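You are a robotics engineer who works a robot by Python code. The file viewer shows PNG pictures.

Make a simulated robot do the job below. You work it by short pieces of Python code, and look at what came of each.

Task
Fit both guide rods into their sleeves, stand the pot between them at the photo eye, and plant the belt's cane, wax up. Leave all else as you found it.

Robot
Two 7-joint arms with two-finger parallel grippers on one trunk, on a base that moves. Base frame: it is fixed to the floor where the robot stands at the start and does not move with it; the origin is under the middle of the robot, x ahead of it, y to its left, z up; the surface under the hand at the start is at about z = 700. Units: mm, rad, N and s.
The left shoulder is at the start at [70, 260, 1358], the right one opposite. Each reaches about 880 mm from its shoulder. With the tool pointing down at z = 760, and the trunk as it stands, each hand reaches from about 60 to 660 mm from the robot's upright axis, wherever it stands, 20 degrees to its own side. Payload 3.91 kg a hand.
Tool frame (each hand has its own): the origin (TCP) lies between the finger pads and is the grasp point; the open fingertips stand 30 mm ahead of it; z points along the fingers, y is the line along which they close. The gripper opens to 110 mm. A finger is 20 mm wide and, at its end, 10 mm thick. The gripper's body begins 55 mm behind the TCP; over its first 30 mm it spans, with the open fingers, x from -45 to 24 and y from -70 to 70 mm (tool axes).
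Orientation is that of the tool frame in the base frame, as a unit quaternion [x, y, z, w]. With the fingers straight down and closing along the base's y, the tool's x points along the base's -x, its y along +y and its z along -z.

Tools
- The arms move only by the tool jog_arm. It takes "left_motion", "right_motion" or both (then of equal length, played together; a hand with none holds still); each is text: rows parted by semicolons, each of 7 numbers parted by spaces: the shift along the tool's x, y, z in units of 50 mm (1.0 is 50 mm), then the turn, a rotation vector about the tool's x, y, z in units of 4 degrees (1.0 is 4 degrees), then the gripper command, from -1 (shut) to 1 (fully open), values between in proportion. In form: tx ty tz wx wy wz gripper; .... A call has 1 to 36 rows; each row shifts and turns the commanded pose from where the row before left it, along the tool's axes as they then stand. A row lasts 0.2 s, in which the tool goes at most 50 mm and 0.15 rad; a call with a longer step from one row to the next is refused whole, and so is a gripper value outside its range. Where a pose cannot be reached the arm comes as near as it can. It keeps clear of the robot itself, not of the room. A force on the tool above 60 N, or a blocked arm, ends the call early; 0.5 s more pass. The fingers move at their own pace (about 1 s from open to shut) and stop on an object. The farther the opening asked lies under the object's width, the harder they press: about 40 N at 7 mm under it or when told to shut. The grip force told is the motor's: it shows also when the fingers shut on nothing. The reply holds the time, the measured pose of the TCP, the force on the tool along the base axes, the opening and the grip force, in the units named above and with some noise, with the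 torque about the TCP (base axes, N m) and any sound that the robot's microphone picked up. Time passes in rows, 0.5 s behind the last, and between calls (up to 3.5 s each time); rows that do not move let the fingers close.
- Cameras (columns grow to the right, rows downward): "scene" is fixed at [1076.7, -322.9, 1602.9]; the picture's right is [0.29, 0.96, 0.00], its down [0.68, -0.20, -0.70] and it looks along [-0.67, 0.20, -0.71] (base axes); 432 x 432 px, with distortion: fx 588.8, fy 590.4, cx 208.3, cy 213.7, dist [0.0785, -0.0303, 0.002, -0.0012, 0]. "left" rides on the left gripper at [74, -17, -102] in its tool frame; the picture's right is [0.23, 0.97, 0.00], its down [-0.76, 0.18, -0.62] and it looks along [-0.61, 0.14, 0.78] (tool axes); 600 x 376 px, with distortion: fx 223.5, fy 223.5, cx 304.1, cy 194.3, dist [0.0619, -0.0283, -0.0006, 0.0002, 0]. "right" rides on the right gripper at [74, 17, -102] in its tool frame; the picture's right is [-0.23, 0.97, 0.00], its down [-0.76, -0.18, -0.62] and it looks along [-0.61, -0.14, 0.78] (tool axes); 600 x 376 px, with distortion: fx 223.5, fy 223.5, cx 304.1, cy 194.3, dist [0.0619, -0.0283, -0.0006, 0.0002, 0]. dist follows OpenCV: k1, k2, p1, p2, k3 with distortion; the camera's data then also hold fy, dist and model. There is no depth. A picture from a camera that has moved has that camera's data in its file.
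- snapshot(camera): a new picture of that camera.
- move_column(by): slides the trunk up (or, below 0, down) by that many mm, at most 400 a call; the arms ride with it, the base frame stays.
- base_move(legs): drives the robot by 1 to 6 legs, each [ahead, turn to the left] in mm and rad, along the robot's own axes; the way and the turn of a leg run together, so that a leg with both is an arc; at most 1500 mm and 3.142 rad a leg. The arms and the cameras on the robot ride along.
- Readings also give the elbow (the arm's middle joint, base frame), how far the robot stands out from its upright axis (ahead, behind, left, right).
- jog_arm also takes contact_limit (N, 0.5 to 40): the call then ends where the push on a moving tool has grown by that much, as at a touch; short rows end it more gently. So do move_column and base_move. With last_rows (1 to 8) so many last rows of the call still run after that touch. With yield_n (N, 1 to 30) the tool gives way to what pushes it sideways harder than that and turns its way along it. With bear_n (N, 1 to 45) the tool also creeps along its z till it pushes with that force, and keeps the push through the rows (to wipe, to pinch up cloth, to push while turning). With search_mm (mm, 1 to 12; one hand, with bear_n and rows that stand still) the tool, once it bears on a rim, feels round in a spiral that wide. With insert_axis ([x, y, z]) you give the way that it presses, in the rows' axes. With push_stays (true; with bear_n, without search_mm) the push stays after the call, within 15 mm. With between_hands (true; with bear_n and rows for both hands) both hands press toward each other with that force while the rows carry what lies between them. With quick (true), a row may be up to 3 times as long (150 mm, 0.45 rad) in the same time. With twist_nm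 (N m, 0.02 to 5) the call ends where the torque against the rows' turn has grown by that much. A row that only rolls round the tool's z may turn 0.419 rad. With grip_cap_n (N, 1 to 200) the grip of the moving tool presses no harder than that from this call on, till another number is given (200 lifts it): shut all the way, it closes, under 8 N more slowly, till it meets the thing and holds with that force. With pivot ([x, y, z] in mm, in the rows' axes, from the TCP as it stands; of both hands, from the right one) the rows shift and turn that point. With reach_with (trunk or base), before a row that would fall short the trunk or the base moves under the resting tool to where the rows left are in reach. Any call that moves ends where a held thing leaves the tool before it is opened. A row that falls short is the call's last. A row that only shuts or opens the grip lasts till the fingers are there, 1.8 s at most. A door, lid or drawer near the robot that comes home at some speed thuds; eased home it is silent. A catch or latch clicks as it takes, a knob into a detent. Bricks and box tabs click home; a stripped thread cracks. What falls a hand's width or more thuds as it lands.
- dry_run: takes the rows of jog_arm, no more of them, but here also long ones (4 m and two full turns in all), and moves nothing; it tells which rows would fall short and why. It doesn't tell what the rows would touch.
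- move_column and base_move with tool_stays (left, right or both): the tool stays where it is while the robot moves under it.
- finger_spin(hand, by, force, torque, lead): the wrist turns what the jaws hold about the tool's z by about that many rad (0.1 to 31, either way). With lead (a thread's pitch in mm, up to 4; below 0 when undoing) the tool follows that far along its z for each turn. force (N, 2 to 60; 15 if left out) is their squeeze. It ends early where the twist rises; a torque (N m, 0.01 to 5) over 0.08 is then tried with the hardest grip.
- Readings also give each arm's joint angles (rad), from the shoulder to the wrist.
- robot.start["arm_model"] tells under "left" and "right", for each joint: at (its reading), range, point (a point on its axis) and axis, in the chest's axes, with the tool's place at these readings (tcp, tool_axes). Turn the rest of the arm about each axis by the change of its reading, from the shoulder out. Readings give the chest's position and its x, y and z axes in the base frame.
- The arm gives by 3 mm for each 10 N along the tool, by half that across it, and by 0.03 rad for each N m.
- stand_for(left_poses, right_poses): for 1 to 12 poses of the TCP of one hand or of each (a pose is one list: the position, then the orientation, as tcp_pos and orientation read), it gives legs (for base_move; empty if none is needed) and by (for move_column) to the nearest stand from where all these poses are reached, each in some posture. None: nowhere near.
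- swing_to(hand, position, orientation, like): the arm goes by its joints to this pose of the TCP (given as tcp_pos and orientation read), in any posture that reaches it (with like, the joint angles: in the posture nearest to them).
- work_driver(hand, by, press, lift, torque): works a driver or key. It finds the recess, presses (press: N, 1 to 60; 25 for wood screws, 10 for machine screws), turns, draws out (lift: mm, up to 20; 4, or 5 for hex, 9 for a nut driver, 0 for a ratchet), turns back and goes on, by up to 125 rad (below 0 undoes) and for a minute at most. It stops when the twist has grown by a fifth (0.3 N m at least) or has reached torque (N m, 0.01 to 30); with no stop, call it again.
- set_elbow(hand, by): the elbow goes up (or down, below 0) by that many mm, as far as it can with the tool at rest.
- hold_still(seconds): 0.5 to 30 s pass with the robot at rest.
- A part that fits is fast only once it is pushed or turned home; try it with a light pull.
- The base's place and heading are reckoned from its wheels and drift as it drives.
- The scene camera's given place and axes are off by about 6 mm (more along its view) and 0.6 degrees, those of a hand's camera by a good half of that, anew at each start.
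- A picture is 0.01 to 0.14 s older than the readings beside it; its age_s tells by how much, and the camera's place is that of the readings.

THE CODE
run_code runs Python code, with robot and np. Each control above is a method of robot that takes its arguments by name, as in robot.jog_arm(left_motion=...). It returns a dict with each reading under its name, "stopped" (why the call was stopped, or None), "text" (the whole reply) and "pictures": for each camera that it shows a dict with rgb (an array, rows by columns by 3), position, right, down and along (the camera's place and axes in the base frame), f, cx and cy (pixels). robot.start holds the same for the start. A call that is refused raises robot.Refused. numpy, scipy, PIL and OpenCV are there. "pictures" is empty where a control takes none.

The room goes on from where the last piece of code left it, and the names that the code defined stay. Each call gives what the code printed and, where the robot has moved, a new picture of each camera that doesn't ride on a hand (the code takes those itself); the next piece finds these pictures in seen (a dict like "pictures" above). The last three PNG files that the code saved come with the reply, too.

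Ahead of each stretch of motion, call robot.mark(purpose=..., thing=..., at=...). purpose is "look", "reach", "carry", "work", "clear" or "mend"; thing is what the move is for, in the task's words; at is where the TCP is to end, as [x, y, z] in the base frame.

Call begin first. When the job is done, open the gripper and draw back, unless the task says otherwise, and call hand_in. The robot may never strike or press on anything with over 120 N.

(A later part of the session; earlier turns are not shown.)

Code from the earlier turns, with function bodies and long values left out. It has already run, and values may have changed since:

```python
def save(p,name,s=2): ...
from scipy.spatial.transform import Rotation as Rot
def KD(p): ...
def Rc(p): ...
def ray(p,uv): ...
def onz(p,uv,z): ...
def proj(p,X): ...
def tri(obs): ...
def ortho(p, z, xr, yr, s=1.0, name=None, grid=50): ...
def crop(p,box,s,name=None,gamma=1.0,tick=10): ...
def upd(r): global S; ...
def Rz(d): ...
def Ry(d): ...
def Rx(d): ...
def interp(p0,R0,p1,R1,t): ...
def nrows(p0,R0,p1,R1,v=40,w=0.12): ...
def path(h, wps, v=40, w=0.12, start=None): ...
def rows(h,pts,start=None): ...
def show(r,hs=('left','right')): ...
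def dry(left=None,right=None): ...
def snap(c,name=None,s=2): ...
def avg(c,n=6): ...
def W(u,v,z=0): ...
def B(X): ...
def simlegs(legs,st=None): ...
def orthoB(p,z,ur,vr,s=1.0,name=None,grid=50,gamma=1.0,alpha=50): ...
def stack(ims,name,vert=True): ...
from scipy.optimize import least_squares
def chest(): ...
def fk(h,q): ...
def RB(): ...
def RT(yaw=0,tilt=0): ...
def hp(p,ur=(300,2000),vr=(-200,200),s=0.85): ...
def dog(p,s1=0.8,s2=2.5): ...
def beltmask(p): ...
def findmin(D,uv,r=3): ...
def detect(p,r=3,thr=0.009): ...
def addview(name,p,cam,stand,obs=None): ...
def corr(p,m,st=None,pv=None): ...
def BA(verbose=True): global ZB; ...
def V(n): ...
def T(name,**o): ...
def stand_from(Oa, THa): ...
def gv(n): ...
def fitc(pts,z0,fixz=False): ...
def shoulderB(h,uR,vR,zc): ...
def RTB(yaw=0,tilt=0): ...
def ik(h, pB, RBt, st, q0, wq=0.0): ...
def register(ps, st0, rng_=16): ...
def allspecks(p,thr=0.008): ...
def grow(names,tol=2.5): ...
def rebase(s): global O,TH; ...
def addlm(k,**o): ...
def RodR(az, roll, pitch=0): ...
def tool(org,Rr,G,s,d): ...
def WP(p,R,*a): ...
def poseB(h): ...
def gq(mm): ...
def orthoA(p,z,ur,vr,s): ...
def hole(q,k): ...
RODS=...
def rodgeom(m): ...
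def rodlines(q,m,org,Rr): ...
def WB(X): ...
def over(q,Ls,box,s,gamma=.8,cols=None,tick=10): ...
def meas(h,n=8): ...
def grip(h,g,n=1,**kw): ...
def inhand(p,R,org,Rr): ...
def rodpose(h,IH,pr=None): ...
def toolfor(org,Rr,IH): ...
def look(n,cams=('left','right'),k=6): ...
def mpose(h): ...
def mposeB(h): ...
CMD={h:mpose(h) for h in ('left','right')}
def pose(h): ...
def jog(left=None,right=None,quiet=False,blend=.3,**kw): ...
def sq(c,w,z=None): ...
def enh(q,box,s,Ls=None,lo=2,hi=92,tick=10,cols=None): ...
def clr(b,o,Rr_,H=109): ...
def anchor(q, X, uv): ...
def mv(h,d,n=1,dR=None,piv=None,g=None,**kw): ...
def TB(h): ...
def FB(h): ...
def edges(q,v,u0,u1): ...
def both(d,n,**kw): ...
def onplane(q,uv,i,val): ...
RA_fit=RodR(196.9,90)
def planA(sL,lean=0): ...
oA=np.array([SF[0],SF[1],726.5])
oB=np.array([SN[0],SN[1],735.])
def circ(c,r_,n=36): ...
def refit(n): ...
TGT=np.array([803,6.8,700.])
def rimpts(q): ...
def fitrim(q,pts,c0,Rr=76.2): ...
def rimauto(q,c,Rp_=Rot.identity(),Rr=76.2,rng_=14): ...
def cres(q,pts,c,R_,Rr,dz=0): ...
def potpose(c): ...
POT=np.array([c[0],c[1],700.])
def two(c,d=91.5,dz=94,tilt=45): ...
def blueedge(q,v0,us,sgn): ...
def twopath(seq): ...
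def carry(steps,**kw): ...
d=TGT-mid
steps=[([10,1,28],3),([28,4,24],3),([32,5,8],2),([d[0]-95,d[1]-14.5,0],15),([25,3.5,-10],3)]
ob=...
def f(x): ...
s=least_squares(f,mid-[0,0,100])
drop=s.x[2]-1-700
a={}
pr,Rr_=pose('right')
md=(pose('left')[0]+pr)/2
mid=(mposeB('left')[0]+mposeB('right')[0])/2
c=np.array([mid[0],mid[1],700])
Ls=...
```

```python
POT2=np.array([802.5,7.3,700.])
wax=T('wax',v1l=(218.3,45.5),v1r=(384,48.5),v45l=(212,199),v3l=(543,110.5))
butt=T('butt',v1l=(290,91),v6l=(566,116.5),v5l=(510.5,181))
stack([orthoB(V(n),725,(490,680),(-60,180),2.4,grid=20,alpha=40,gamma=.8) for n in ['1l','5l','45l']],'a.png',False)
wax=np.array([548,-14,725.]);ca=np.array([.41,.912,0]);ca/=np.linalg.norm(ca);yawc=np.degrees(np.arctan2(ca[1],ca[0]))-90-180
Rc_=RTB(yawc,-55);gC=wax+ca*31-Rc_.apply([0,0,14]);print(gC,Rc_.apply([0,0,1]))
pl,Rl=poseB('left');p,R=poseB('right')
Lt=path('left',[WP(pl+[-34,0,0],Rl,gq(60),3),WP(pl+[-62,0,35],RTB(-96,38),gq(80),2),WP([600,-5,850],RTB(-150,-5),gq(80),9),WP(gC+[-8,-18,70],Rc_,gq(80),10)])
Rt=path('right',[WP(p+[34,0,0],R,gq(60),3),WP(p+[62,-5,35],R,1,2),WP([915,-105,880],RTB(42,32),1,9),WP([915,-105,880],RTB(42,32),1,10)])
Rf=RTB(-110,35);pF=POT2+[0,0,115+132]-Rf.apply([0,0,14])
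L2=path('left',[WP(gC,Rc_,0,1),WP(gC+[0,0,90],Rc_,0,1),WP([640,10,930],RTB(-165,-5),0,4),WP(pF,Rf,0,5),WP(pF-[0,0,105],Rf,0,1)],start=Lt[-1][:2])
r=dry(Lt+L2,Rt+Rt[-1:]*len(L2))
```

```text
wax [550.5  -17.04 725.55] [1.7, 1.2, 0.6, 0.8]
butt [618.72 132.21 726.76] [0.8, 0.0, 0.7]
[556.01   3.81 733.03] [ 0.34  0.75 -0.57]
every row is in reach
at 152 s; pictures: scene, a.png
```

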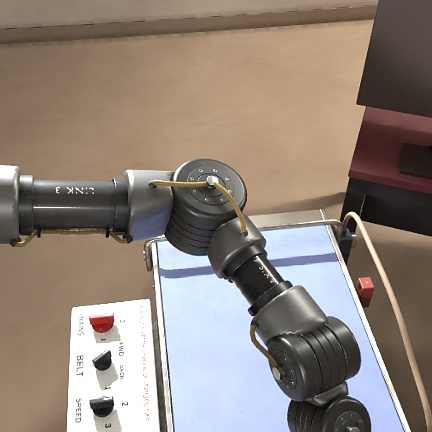

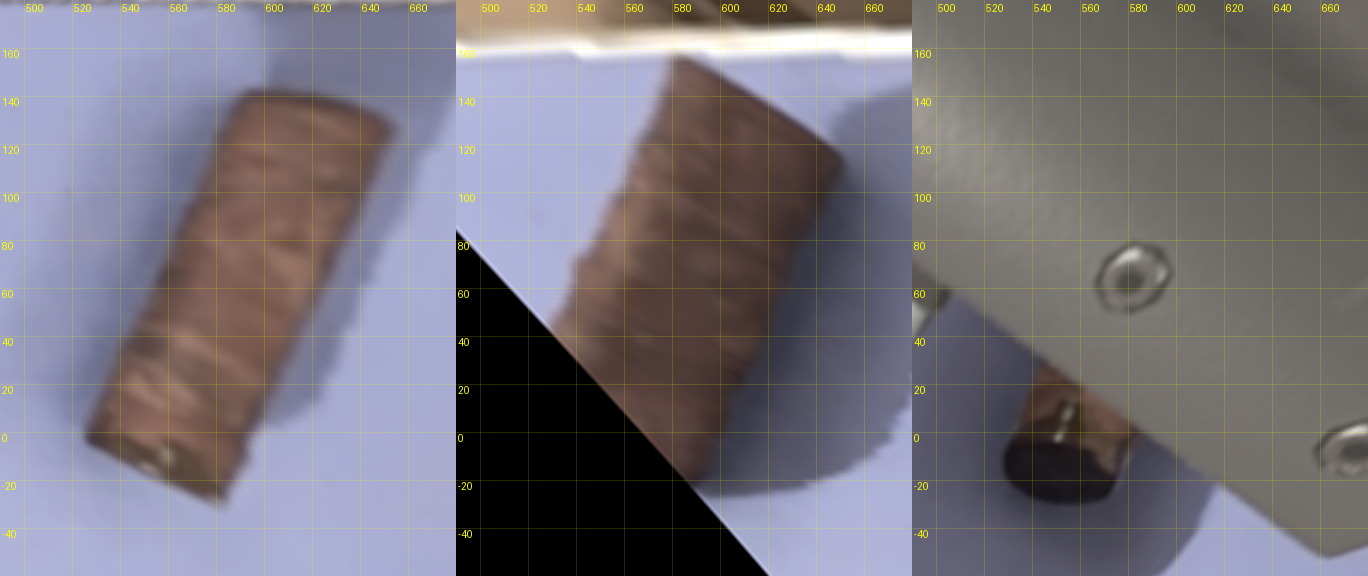

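```python
wax=np.array([551,-16.5,724.5]);ca=np.array([.412,.911,0]);gC=wax+ca*31-Rc_.apply([0,0,14])
robot.mark(purpose='clear',thing='pot',at=list(W(*(pl+[-62,0,35]))))
r=jog(Lt[:5],Rt[:5],blend=1)
robot.mark(purpose='reach',thing='cane',at=list(W(*gC)))
Lt=path('left',[WP([600,-5,850],RTB(-150,-5),gq(80),9),WP(gC+[-8,-18,70],Rc_,gq(80),10)])
Rt=path('right',[WP([915,-105,880],RTB(42,32),1,9),WP([915,-105,880],RTB(42,32),1,10)])
r=dry(Lt,Rt);assert r['text'].startswith('every')
r=jog(Lt,Rt,blend=.5)
look('52',k=6)
def cyl(q,a,b,rr):
    ax=(b-a)/np.linalg.norm(b-a);n=np.cross(ax,B(q['position'])-a);n/=np.linalg.norm(n);m=np.cross(ax,n);t=np.linspace(0,2*np.pi,25)
    ring=rr*(np.cos(t)[:,None]*n+np.sin(t)[:,None]*m)
    return [(a+n*rr,b+n*rr),(a-n*rr,b-n*rr)]+[(c+ring[i],c+ring[i+1]) for c in (a,b) for i in range(24)]
for n in ['52l','52r']:
    q=V(n);over(q,circ(POT2+[0,0,97.5],76)+circ(POT2+[0,0,1],58)+cyl(q,wax,wax+ca*164,24),(0,0,600,300),2.4,tick=50).save(n+'.png')
```

```text
left B [658.64   5.16 839.  ] err [ 7.67 -2.14  0.3 ] [ 0.13 -0.73  0.01] F [-0.65  0.18  0.1 ] T [-0.   -0.03  0.  ] gap 80.5 0.0 elb [ 296. -106. 1099.] j [1.51, 0.227, -1.758, 1.45, -0.75, 0.258, 1.164]
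right B [947.46   1.22 838.3 ] err [-8.52 -0.37 -1.1 ] [-0.    0.73  0.47] F [ 0.49 -0.41 -0.1 ] T [ 0.02  0.02 -0.02] gap 110.0 0.0 elb [1180. -238. 1093.] j [1.435, 1.019, -1.674, 1.491, -0.922, 0.627, 0.623]
t 154.4 stopped None chest 1128.6
every row is in reach
left B [550.22 -17.22 802.2 ] err [-0.85 -0.5  -0.33] [-0.02  0.21 -0.1 ] F [ 0.53 -0.61  0.4 ] T [0.01 0.01 0.01] gap 80.5 0.0 elb [ 249. -117. 1108.] j [1.576, 0.332, -2.302, 2.079, -0.115, -1.126, -0.972]
right B [ 914.   -104.34  878.9 ] err [-1.    0.66 -1.1 ] [-0.03 -0.16 -0.26] F [ 0.63 -0.08 -0.9 ] T [ 0.   -0.02 -0.04] gap 110.0 0.1 elb [1225. -302. 1117.] j [1.517, 1.223, -1.595, 2.402, -1.019, -0.304, 1.946]
t 159.0 stopped None chest 1128.4
at 159 s; pictures: scene, 52l.png, 52r.png
```

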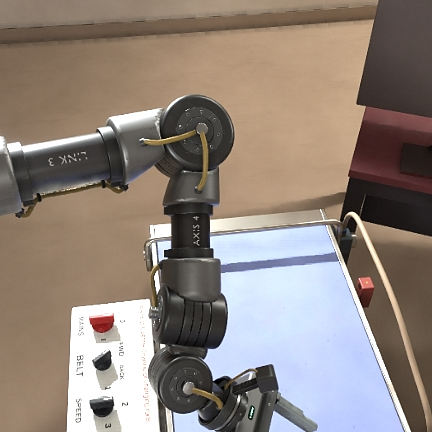

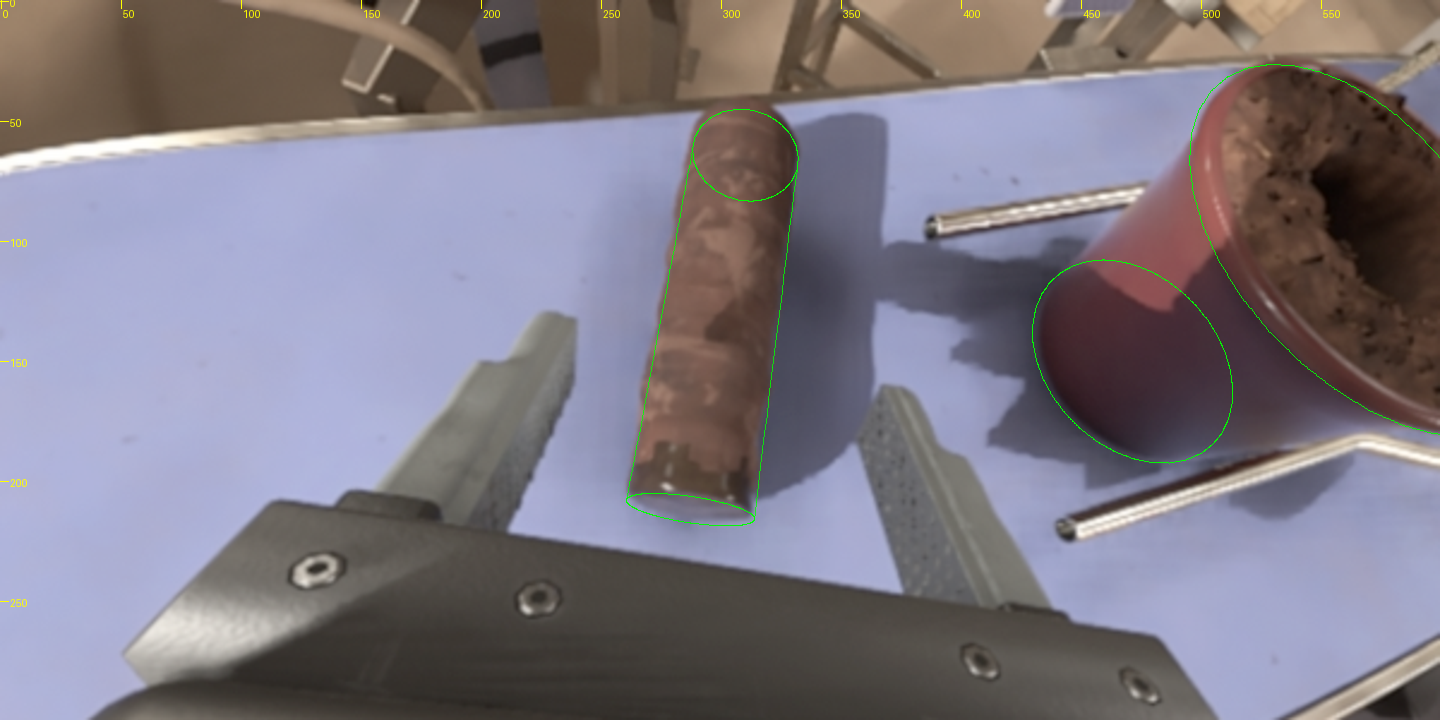

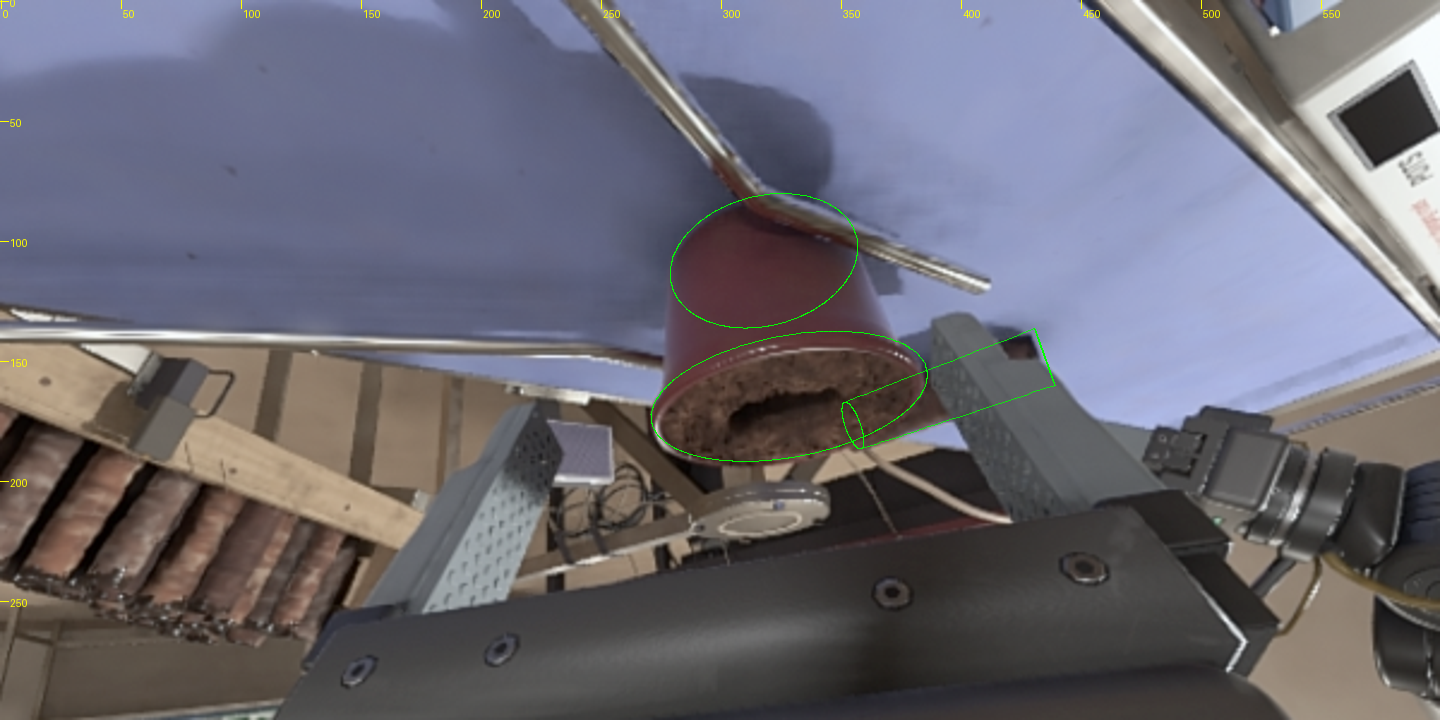

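```python
ca=np.array([.404,.915,0]);wax=np.array([550.7,-16.5,725.]);Rc_=RTB(np.degrees(np.arctan2(ca[1],ca[0]))-270,-55)
gC=wax+ca*40-Rc_.apply([0,0,12])
r=jog(left=path('left',[WP(gC+[-3,-7,22],Rc_,gq(76),2),WP(gC,Rc_,gq(70),2)]))
assert np.linalg.norm(FB('left'))<3
r=grip('left',-1)
assert 42<r['left_finger_gap']<56
pg0,Rg0=poseB('left');Rcane=Rot.from_matrix(np.stack([[0,0,1.],np.cross(-ca,[0,0,1.]),-ca],1));IHc=inhand(pg0,Rg0,wax,Rcane)
robot.mark(purpose='carry',thing='cane to the pot',at=list(W(*pF)))
r=jog(left=path('left',[WP(pg0+[0,0,8],Rg0,-1,1),WP(pg0+[0,0,35],Rg0,-1,2)]))
look('53',k=6)
def canel(q):
    o_,R_=rodpose('left',IHc);return cyl(q,o_,o_+R_.apply([0,0,-170]),24.5)
stack([over(V('53l'),canel(V('53l')),(200,0,420,260),3),over(V('53r'),canel(V('53r')),(330,110,520,240),4)],'a.png',False)
```

```text
left B [564.55  11.22 732.1 ] err [1.66 0.11 0.22] [-0.25  0.08  0.03] F [ 0.37 -0.33  0.1 ] T [-0.05  0.02  0.01] gap 70.4 0.0 elb [ 240. -135. 1015.] j [1.306, 0.36, -2.183, 1.829, 0.126, -1.016, -1.358]
t 160.3 stopped None chest 1128.3
t 161.5 stopped: None
left pos [826.7, -122.1, 732.1] q [0.787, 0.411, 0.408, -0.212] F [0.0, -0.2, 0.3] T [0.07, -0.05, -0.02] gap 50.6 gf 40.4 elbow [483.6, -202.3, 1012.9] j [1.302, 0.361, -2.178, 1.829, 0.124, -1.014, -1.36]
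base [778.3, -678.1, 1.399] chest [776.3, -678.2, 1128.3]
  > left joints allow a turn about the tool's z of: [2.094, -5.236]
left B [562.65  10.03 766.6 ] err [-0.74 -1.11 -0.35] [-0.16  0.2   0.09] F [-0.16  0.78 -2.9 ] T [-0.14  0.07  0.  ] gap 50.6 39.9 elb [ 230. -137. 1034.] j [1.342, 0.4, -2.086, 1.911, -0.047, -1.049, -1.279]
t 162.6 stopped None chest 1128.3
at 163 s; pictures: scene, a.png
```

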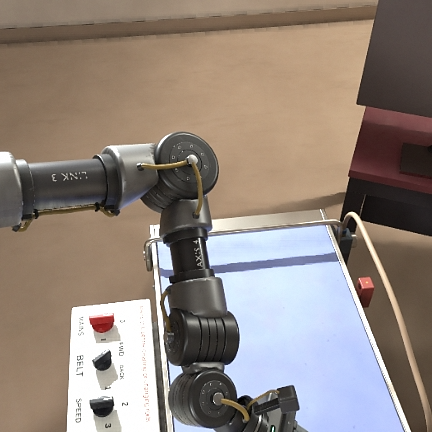

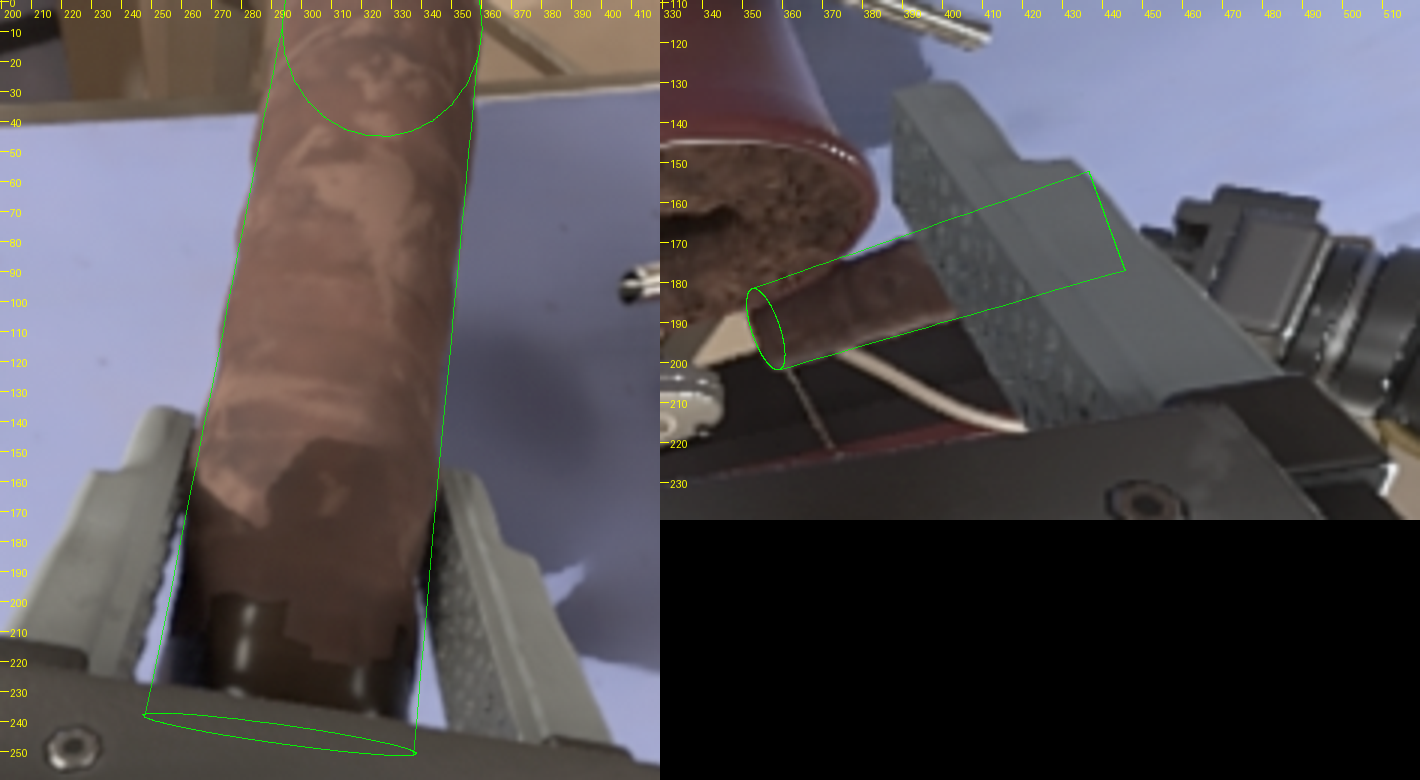

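```python
pl,Rl=poseB('left')
Rf=RTB(-110,35);Rcf=Rf*IHc[1];zc_=Rcf.apply([0,0,1]);Rf=Rot.from_rotvec(np.cross(zc_,[0,0,1]))*Rf
pF=POT2+[0,0,122+170]-Rf.apply(IHc[0]*[1,0,1]);print(pF,zc_)
Lt=path('left',[WP(pl+[5,0,70],RTB(-196,-38),-1,4),WP([620,10,935],RTB(-160,0),-1,8),WP(pF+[-70,0,22],RTB(-122,28),-1,7),WP(pF+[-10,0,12],Rf,-1,3),WP(pF,Rf,-1,1)])
print([ (B(a)+(RB().inv()*b).apply(IHc[0]+IHc[1].apply([0,0,-170]))).round().tolist() for a,b,g in Lt[::2]])
r=dry(Lt+[WP(pF-[0,0,115],Rf,-1)]);assert r['text'].startswith('every')
r=jog(left=Lt,blend=.4)
look('54',k=6)
def ex(q): return canel(q)+circ(POT2+[0,0,97.5],76)+circ(POT2+[0,0,100],30)+circ(POT2+[0,0,1],58)
stack([over(V('54l'),ex(V('54l')),(210,0,410,250),3.5),over(V('54r'),ex(V('54r')),(240,70,410,250),4.5)],'a.png',False)
```

```text
[795.97   9.67 961.59] [ 0. -0.  1.]
[[616.0, 140.0, 767.0], [608.0, 139.0, 782.0], [601.0, 135.0, 791.0], [596.0, 126.0, 796.0], [593.0, 111.0, 802.0], [593.0, 91.0, 811.0], [609.0, 71.0, 819.0], [641.0, 52.0, 825.0], [677.0, 33.0, 833.0], [717.0, 15.0, 844.0], [767.0, 9.0, 837.0], [802.0, 7.0, 822.0]]
every row is in reach
left B [795.24  10.4  963.3 ] err [-0.73  0.73  1.71] [ 0.15  0.11 -0.35] F [ 1.41  0.08 -2.6 ] T [ 0.01 -0.04  0.01] gap 50.6 40.1 elb [ 482. -122. 1178.] j [1.719, -0.26, -1.651, 0.827, -1.105, 0.618, 0.897]
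t 168.4 stopped None chest 1126.8
at 168 s; pictures: scene, a.png
```

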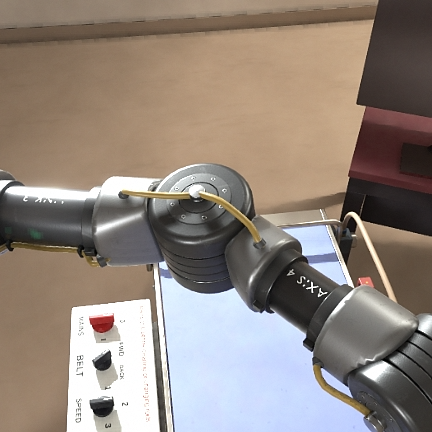

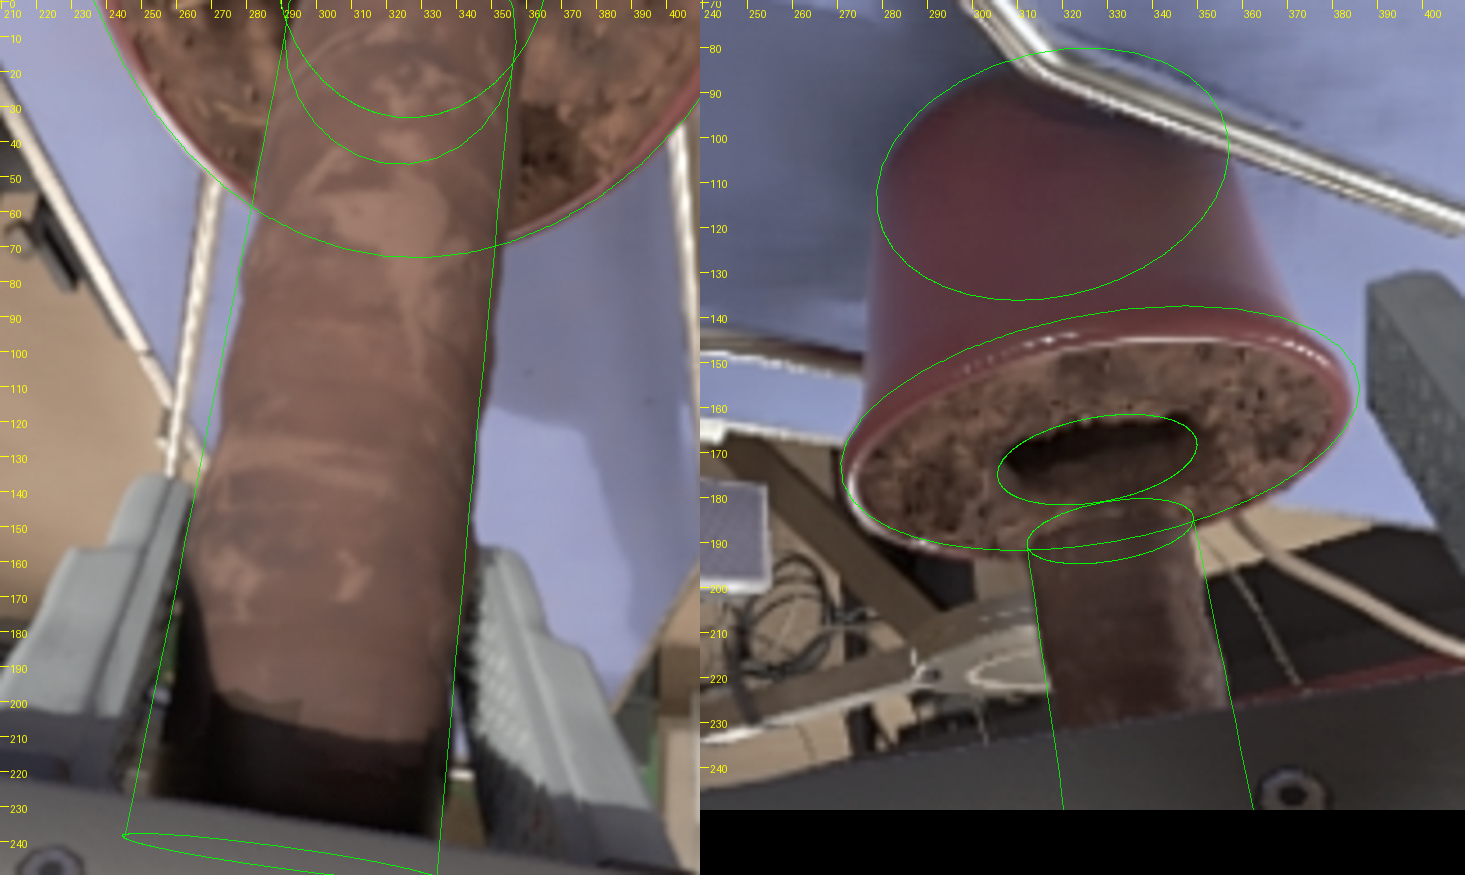

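```python
robot.mark(purpose='work',thing='cane into the pot, wax up',at=list(W(*(pF-[0,0,105]))))
pl,Rl=poseB('left')
r=jog(left=path('left',[WP(pl+[-.5,-.5,-20],Rl,-1,2),WP(pl+[-.5,-.5,-116],Rl,-1,16)]),contact_limit=10)
look('55',k=6)
o_,R_=rodpose('left',IHc,mposeB('left'));print('cane bottom',o_+R_.apply([0,0,-170]))
stack([over(V('55l'),ex(V('55l')),(190,0,430,250),3),over(V('55r'),ex(V('55r')),(240,70,410,250),4.2)],'a.png',False)
```

```text
left B [794.42   9.93 863.8 ] err [-0.76  0.47 17.53] [ 0.2   0.06 -0.18] F [-0.41  0.02 -3.1 ] T [ 0.02 -0.01  0.  ] gap 50.6 39.4 elb [ 484. -119. 1112.] j [1.545, -0.274, -1.719, 0.784, -1.014, 0.532, 0.826]
t 173.4 stopped stopped in row 18 (left hand): the force on the tool changed by as much as was asked; the commanded pose now lies on the row's line, as far along as the tool got chest 1126.5
  > stopped in row 18 (left hand): the force on the tool changed by as much as was asked; the commanded pose now lies on the row's line, as far along as the tool got
cane bottom [800.53   7.73 724.19]
at 173 s; pictures: scene, a.png
```

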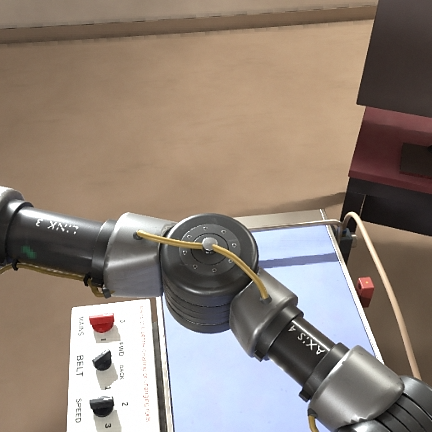

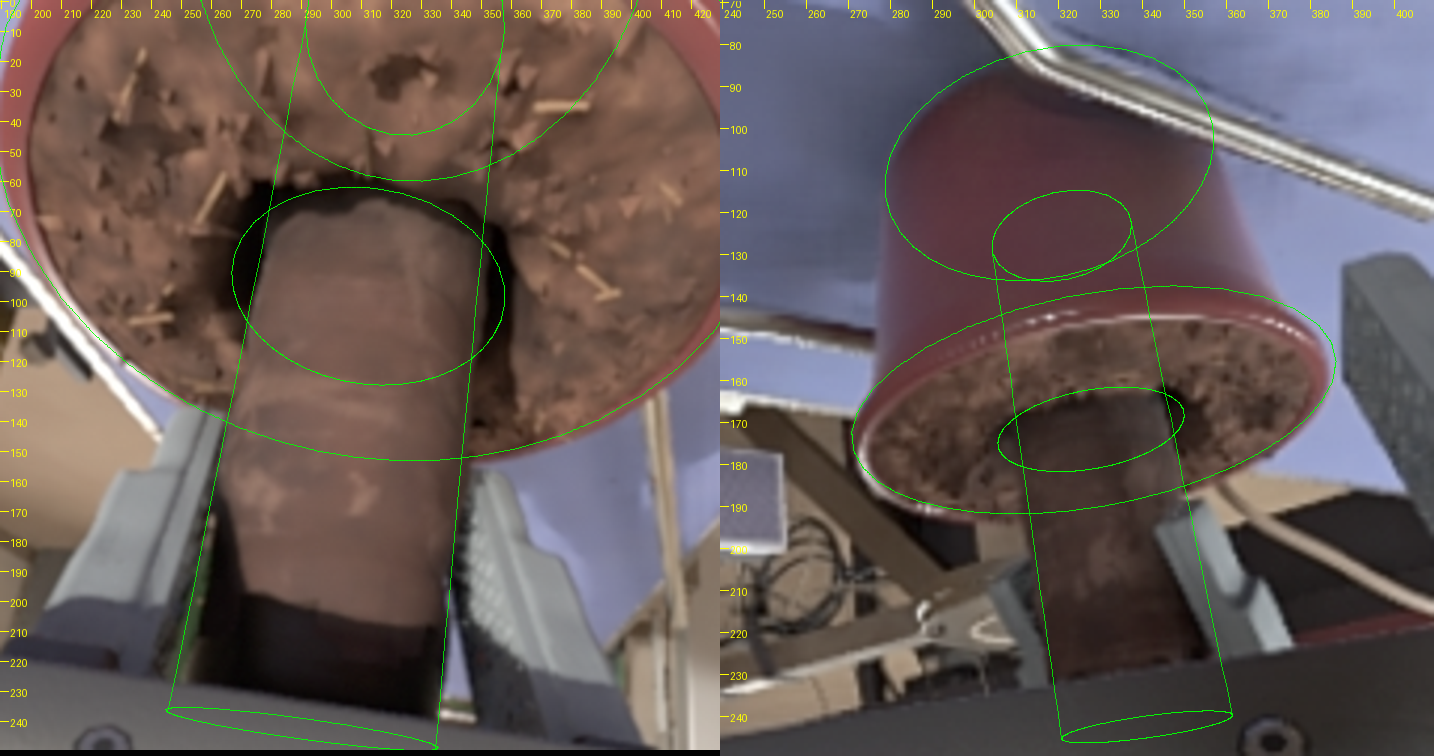

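```python
r=mv('left',[0,0,-10],4,blend=0)
o_,R_=rodpose('left',IHc,mposeB('left'));print('cane bottom',o_+R_.apply([0,0,-170]))
look('56',('right',),k=6)
stack([crop(V(n),(240,70,410,250),4) for n in ['55r','56r']],'a.png',False)
```

```text
left B [794.01   9.95 863.7 ] err [-0.41  0.02  9.9 ] [-0.17 -0.35  0.07] F [ 0.73  1.98 19.7 ] T [-0.19  0.2   0.02] gap 50.6 39.8 elb [ 484. -121. 1111.] j [1.543, -0.281, -1.728, 0.763, -1.011, 0.548, 0.817]
t 174.4 stopped None chest 1126.8
cane bottom [800.97   7.34 724.14]
at 174 s; pictures: scene, a.png
```

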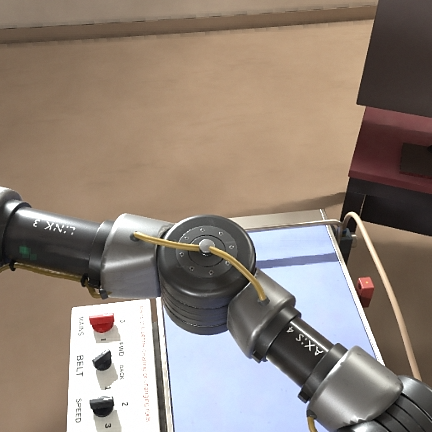

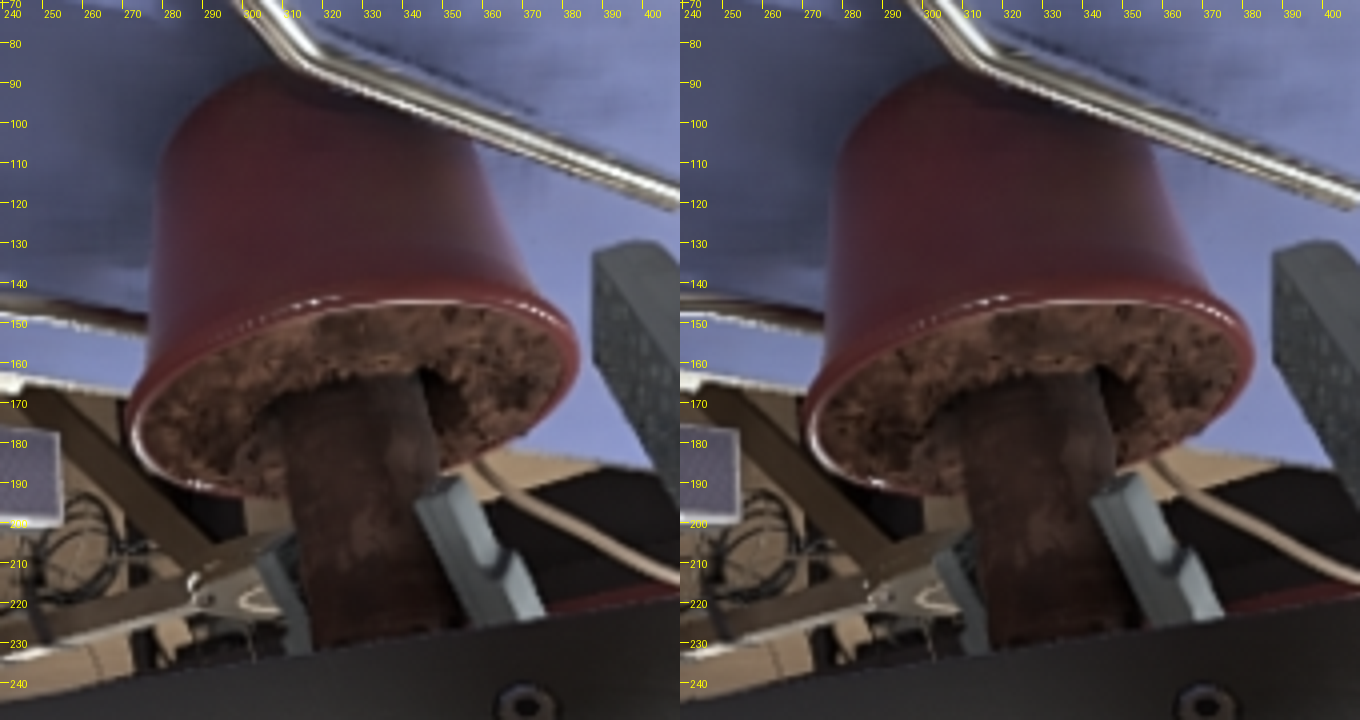

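```python
pl,Rl=mposeB('left');CMD['left']=(W(*(pl-[0,0,10])),RB()*Rl)
endL=pl+Rl.apply([0,0,-175])+[-40,0,-20]
robot.mark(purpose='clear',thing='cane',at=list(W(*endL)))
r=jog(left=path('left',[WP(pl-[0,0,1.5],Rl,-1,2),WP(pl-[0,0,1.5],Rl,1,1)]))
assert r['left_finger_gap']>100
pl,Rl=poseB('left');p,R=poseB('right')
Lt=path('left',[WP(pl+Rl.apply([0,0,-90]),Rl,1,4),WP(endL,RTB(-100,35),1,3)])
Rt=path('right',[WP([985,-150,975],RTB(50,28),1,7)])
r=dry(Lt,Rt)
if not r['text'].startswith('every'):
    Rt=path('right',[WP([1000,-90,975],RTB(62,28),1,7)]);r=dry(Lt,Rt)
assert r['text'].startswith('every')
r=jog(Lt,Rt)
look('57',k=6)
for n in ['57l','57r']:
    q=V(n);over(q,cyl(q,POT2+[0,0,194],POT2+[0,0,100],24.5)+circ(POT2+[0,0,97.5],76)+[(np.array([763,-209,749.]),np.array([862,205,745.]))],(0,0,600,260),2.4,tick=50).rotate(180).save(n+'.png')
```

```text
left B [795.5    8.11 861.1 ] err [ 1.49 -1.85 -1.1 ] [-0.09  0.15  0.34] F [-0.25  1.28  0.9 ] T [-0.02 -0.01 -0.03] gap 110.3 0.0 elb [ 486. -114. 1109.] j [1.539, -0.272, -1.714, 0.785, -1.016, 0.525, 0.827]
t 175.9 stopped None chest 1127.9
every row is in reach
left B [660.15  43.69 986.6 ] err [ 1.12 -0.88  0.05] [-0.09  0.19  0.07] F [1.28 0.25 0.3 ] T [0.02 0.01 0.  ] gap 110.3 0.2 elb [ 342. -104. 1177.] j [1.693, 0.112, -1.487, 1.166, -1.208, 0.449, 0.993]
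right B [ 984.62 -149.73  976.  ] err [-0.38  0.27  1.  ] [ 0.04  0.26 -0.32] F [ 0.71  0.04 -0.3 ] T [-0.01 -0.02  0.01] gap 110.0 0.0 elb [1250. -385. 1147.] j [1.782, 1.447, -1.407, 2.428, -1.3, 0.215, 1.803]
t 177.8 stopped None chest 1127.8
at 178 s; pictures: scene, 57l.png, 57r.png
```

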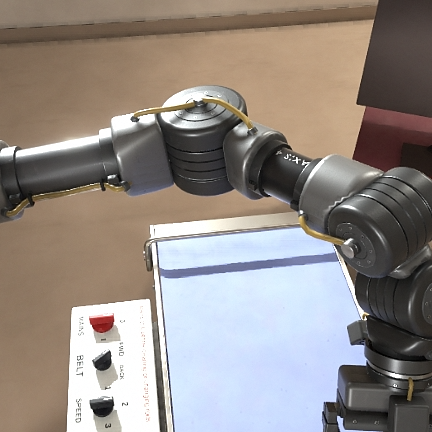

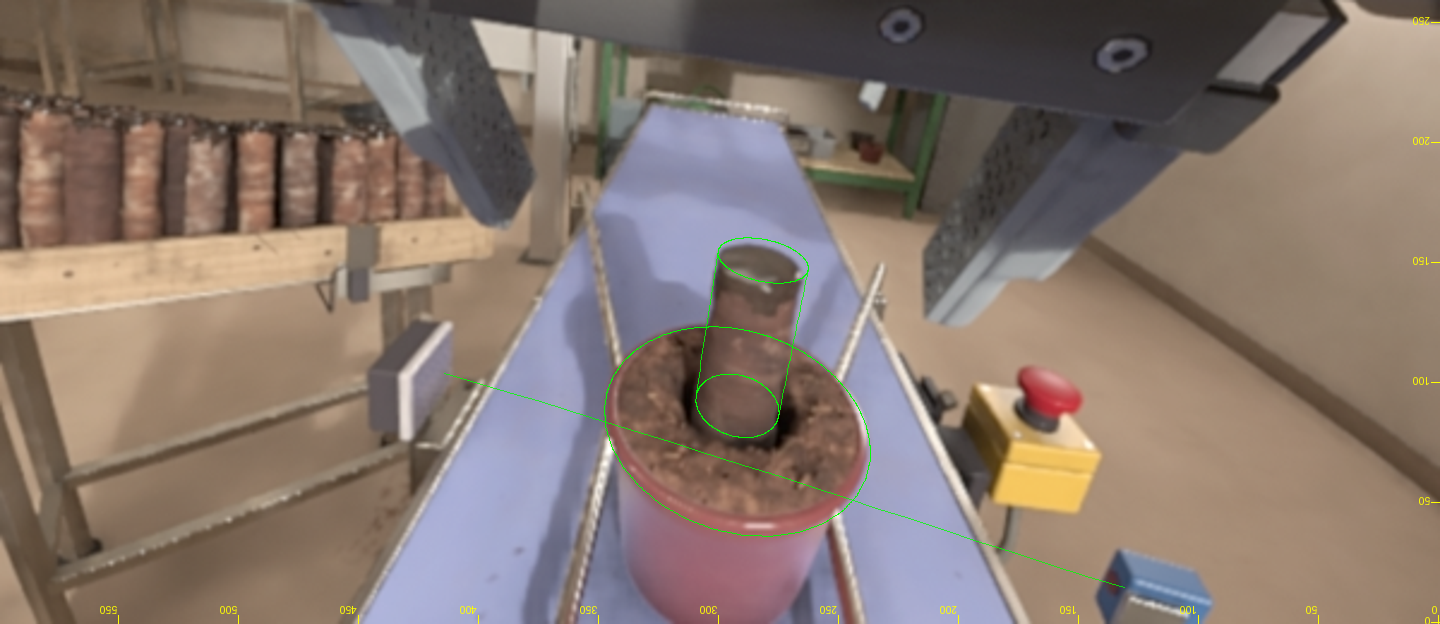

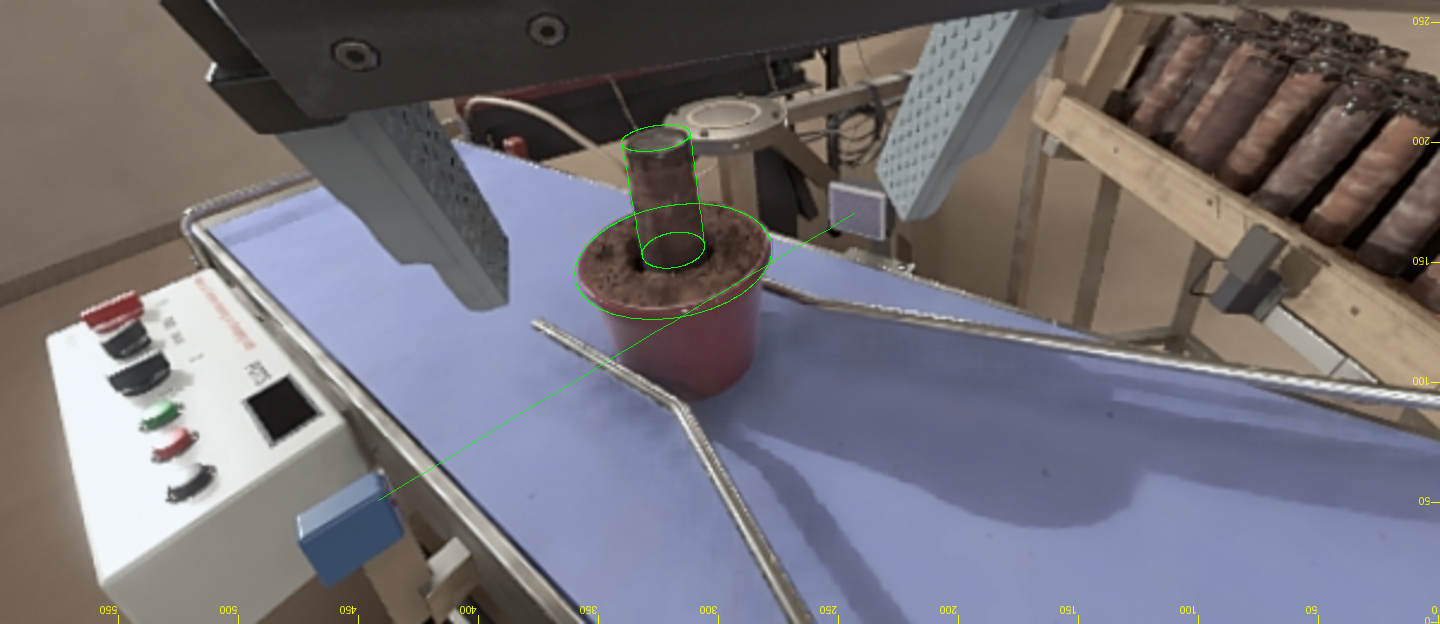

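Request:
hand_in()

```text
Handed in.
```

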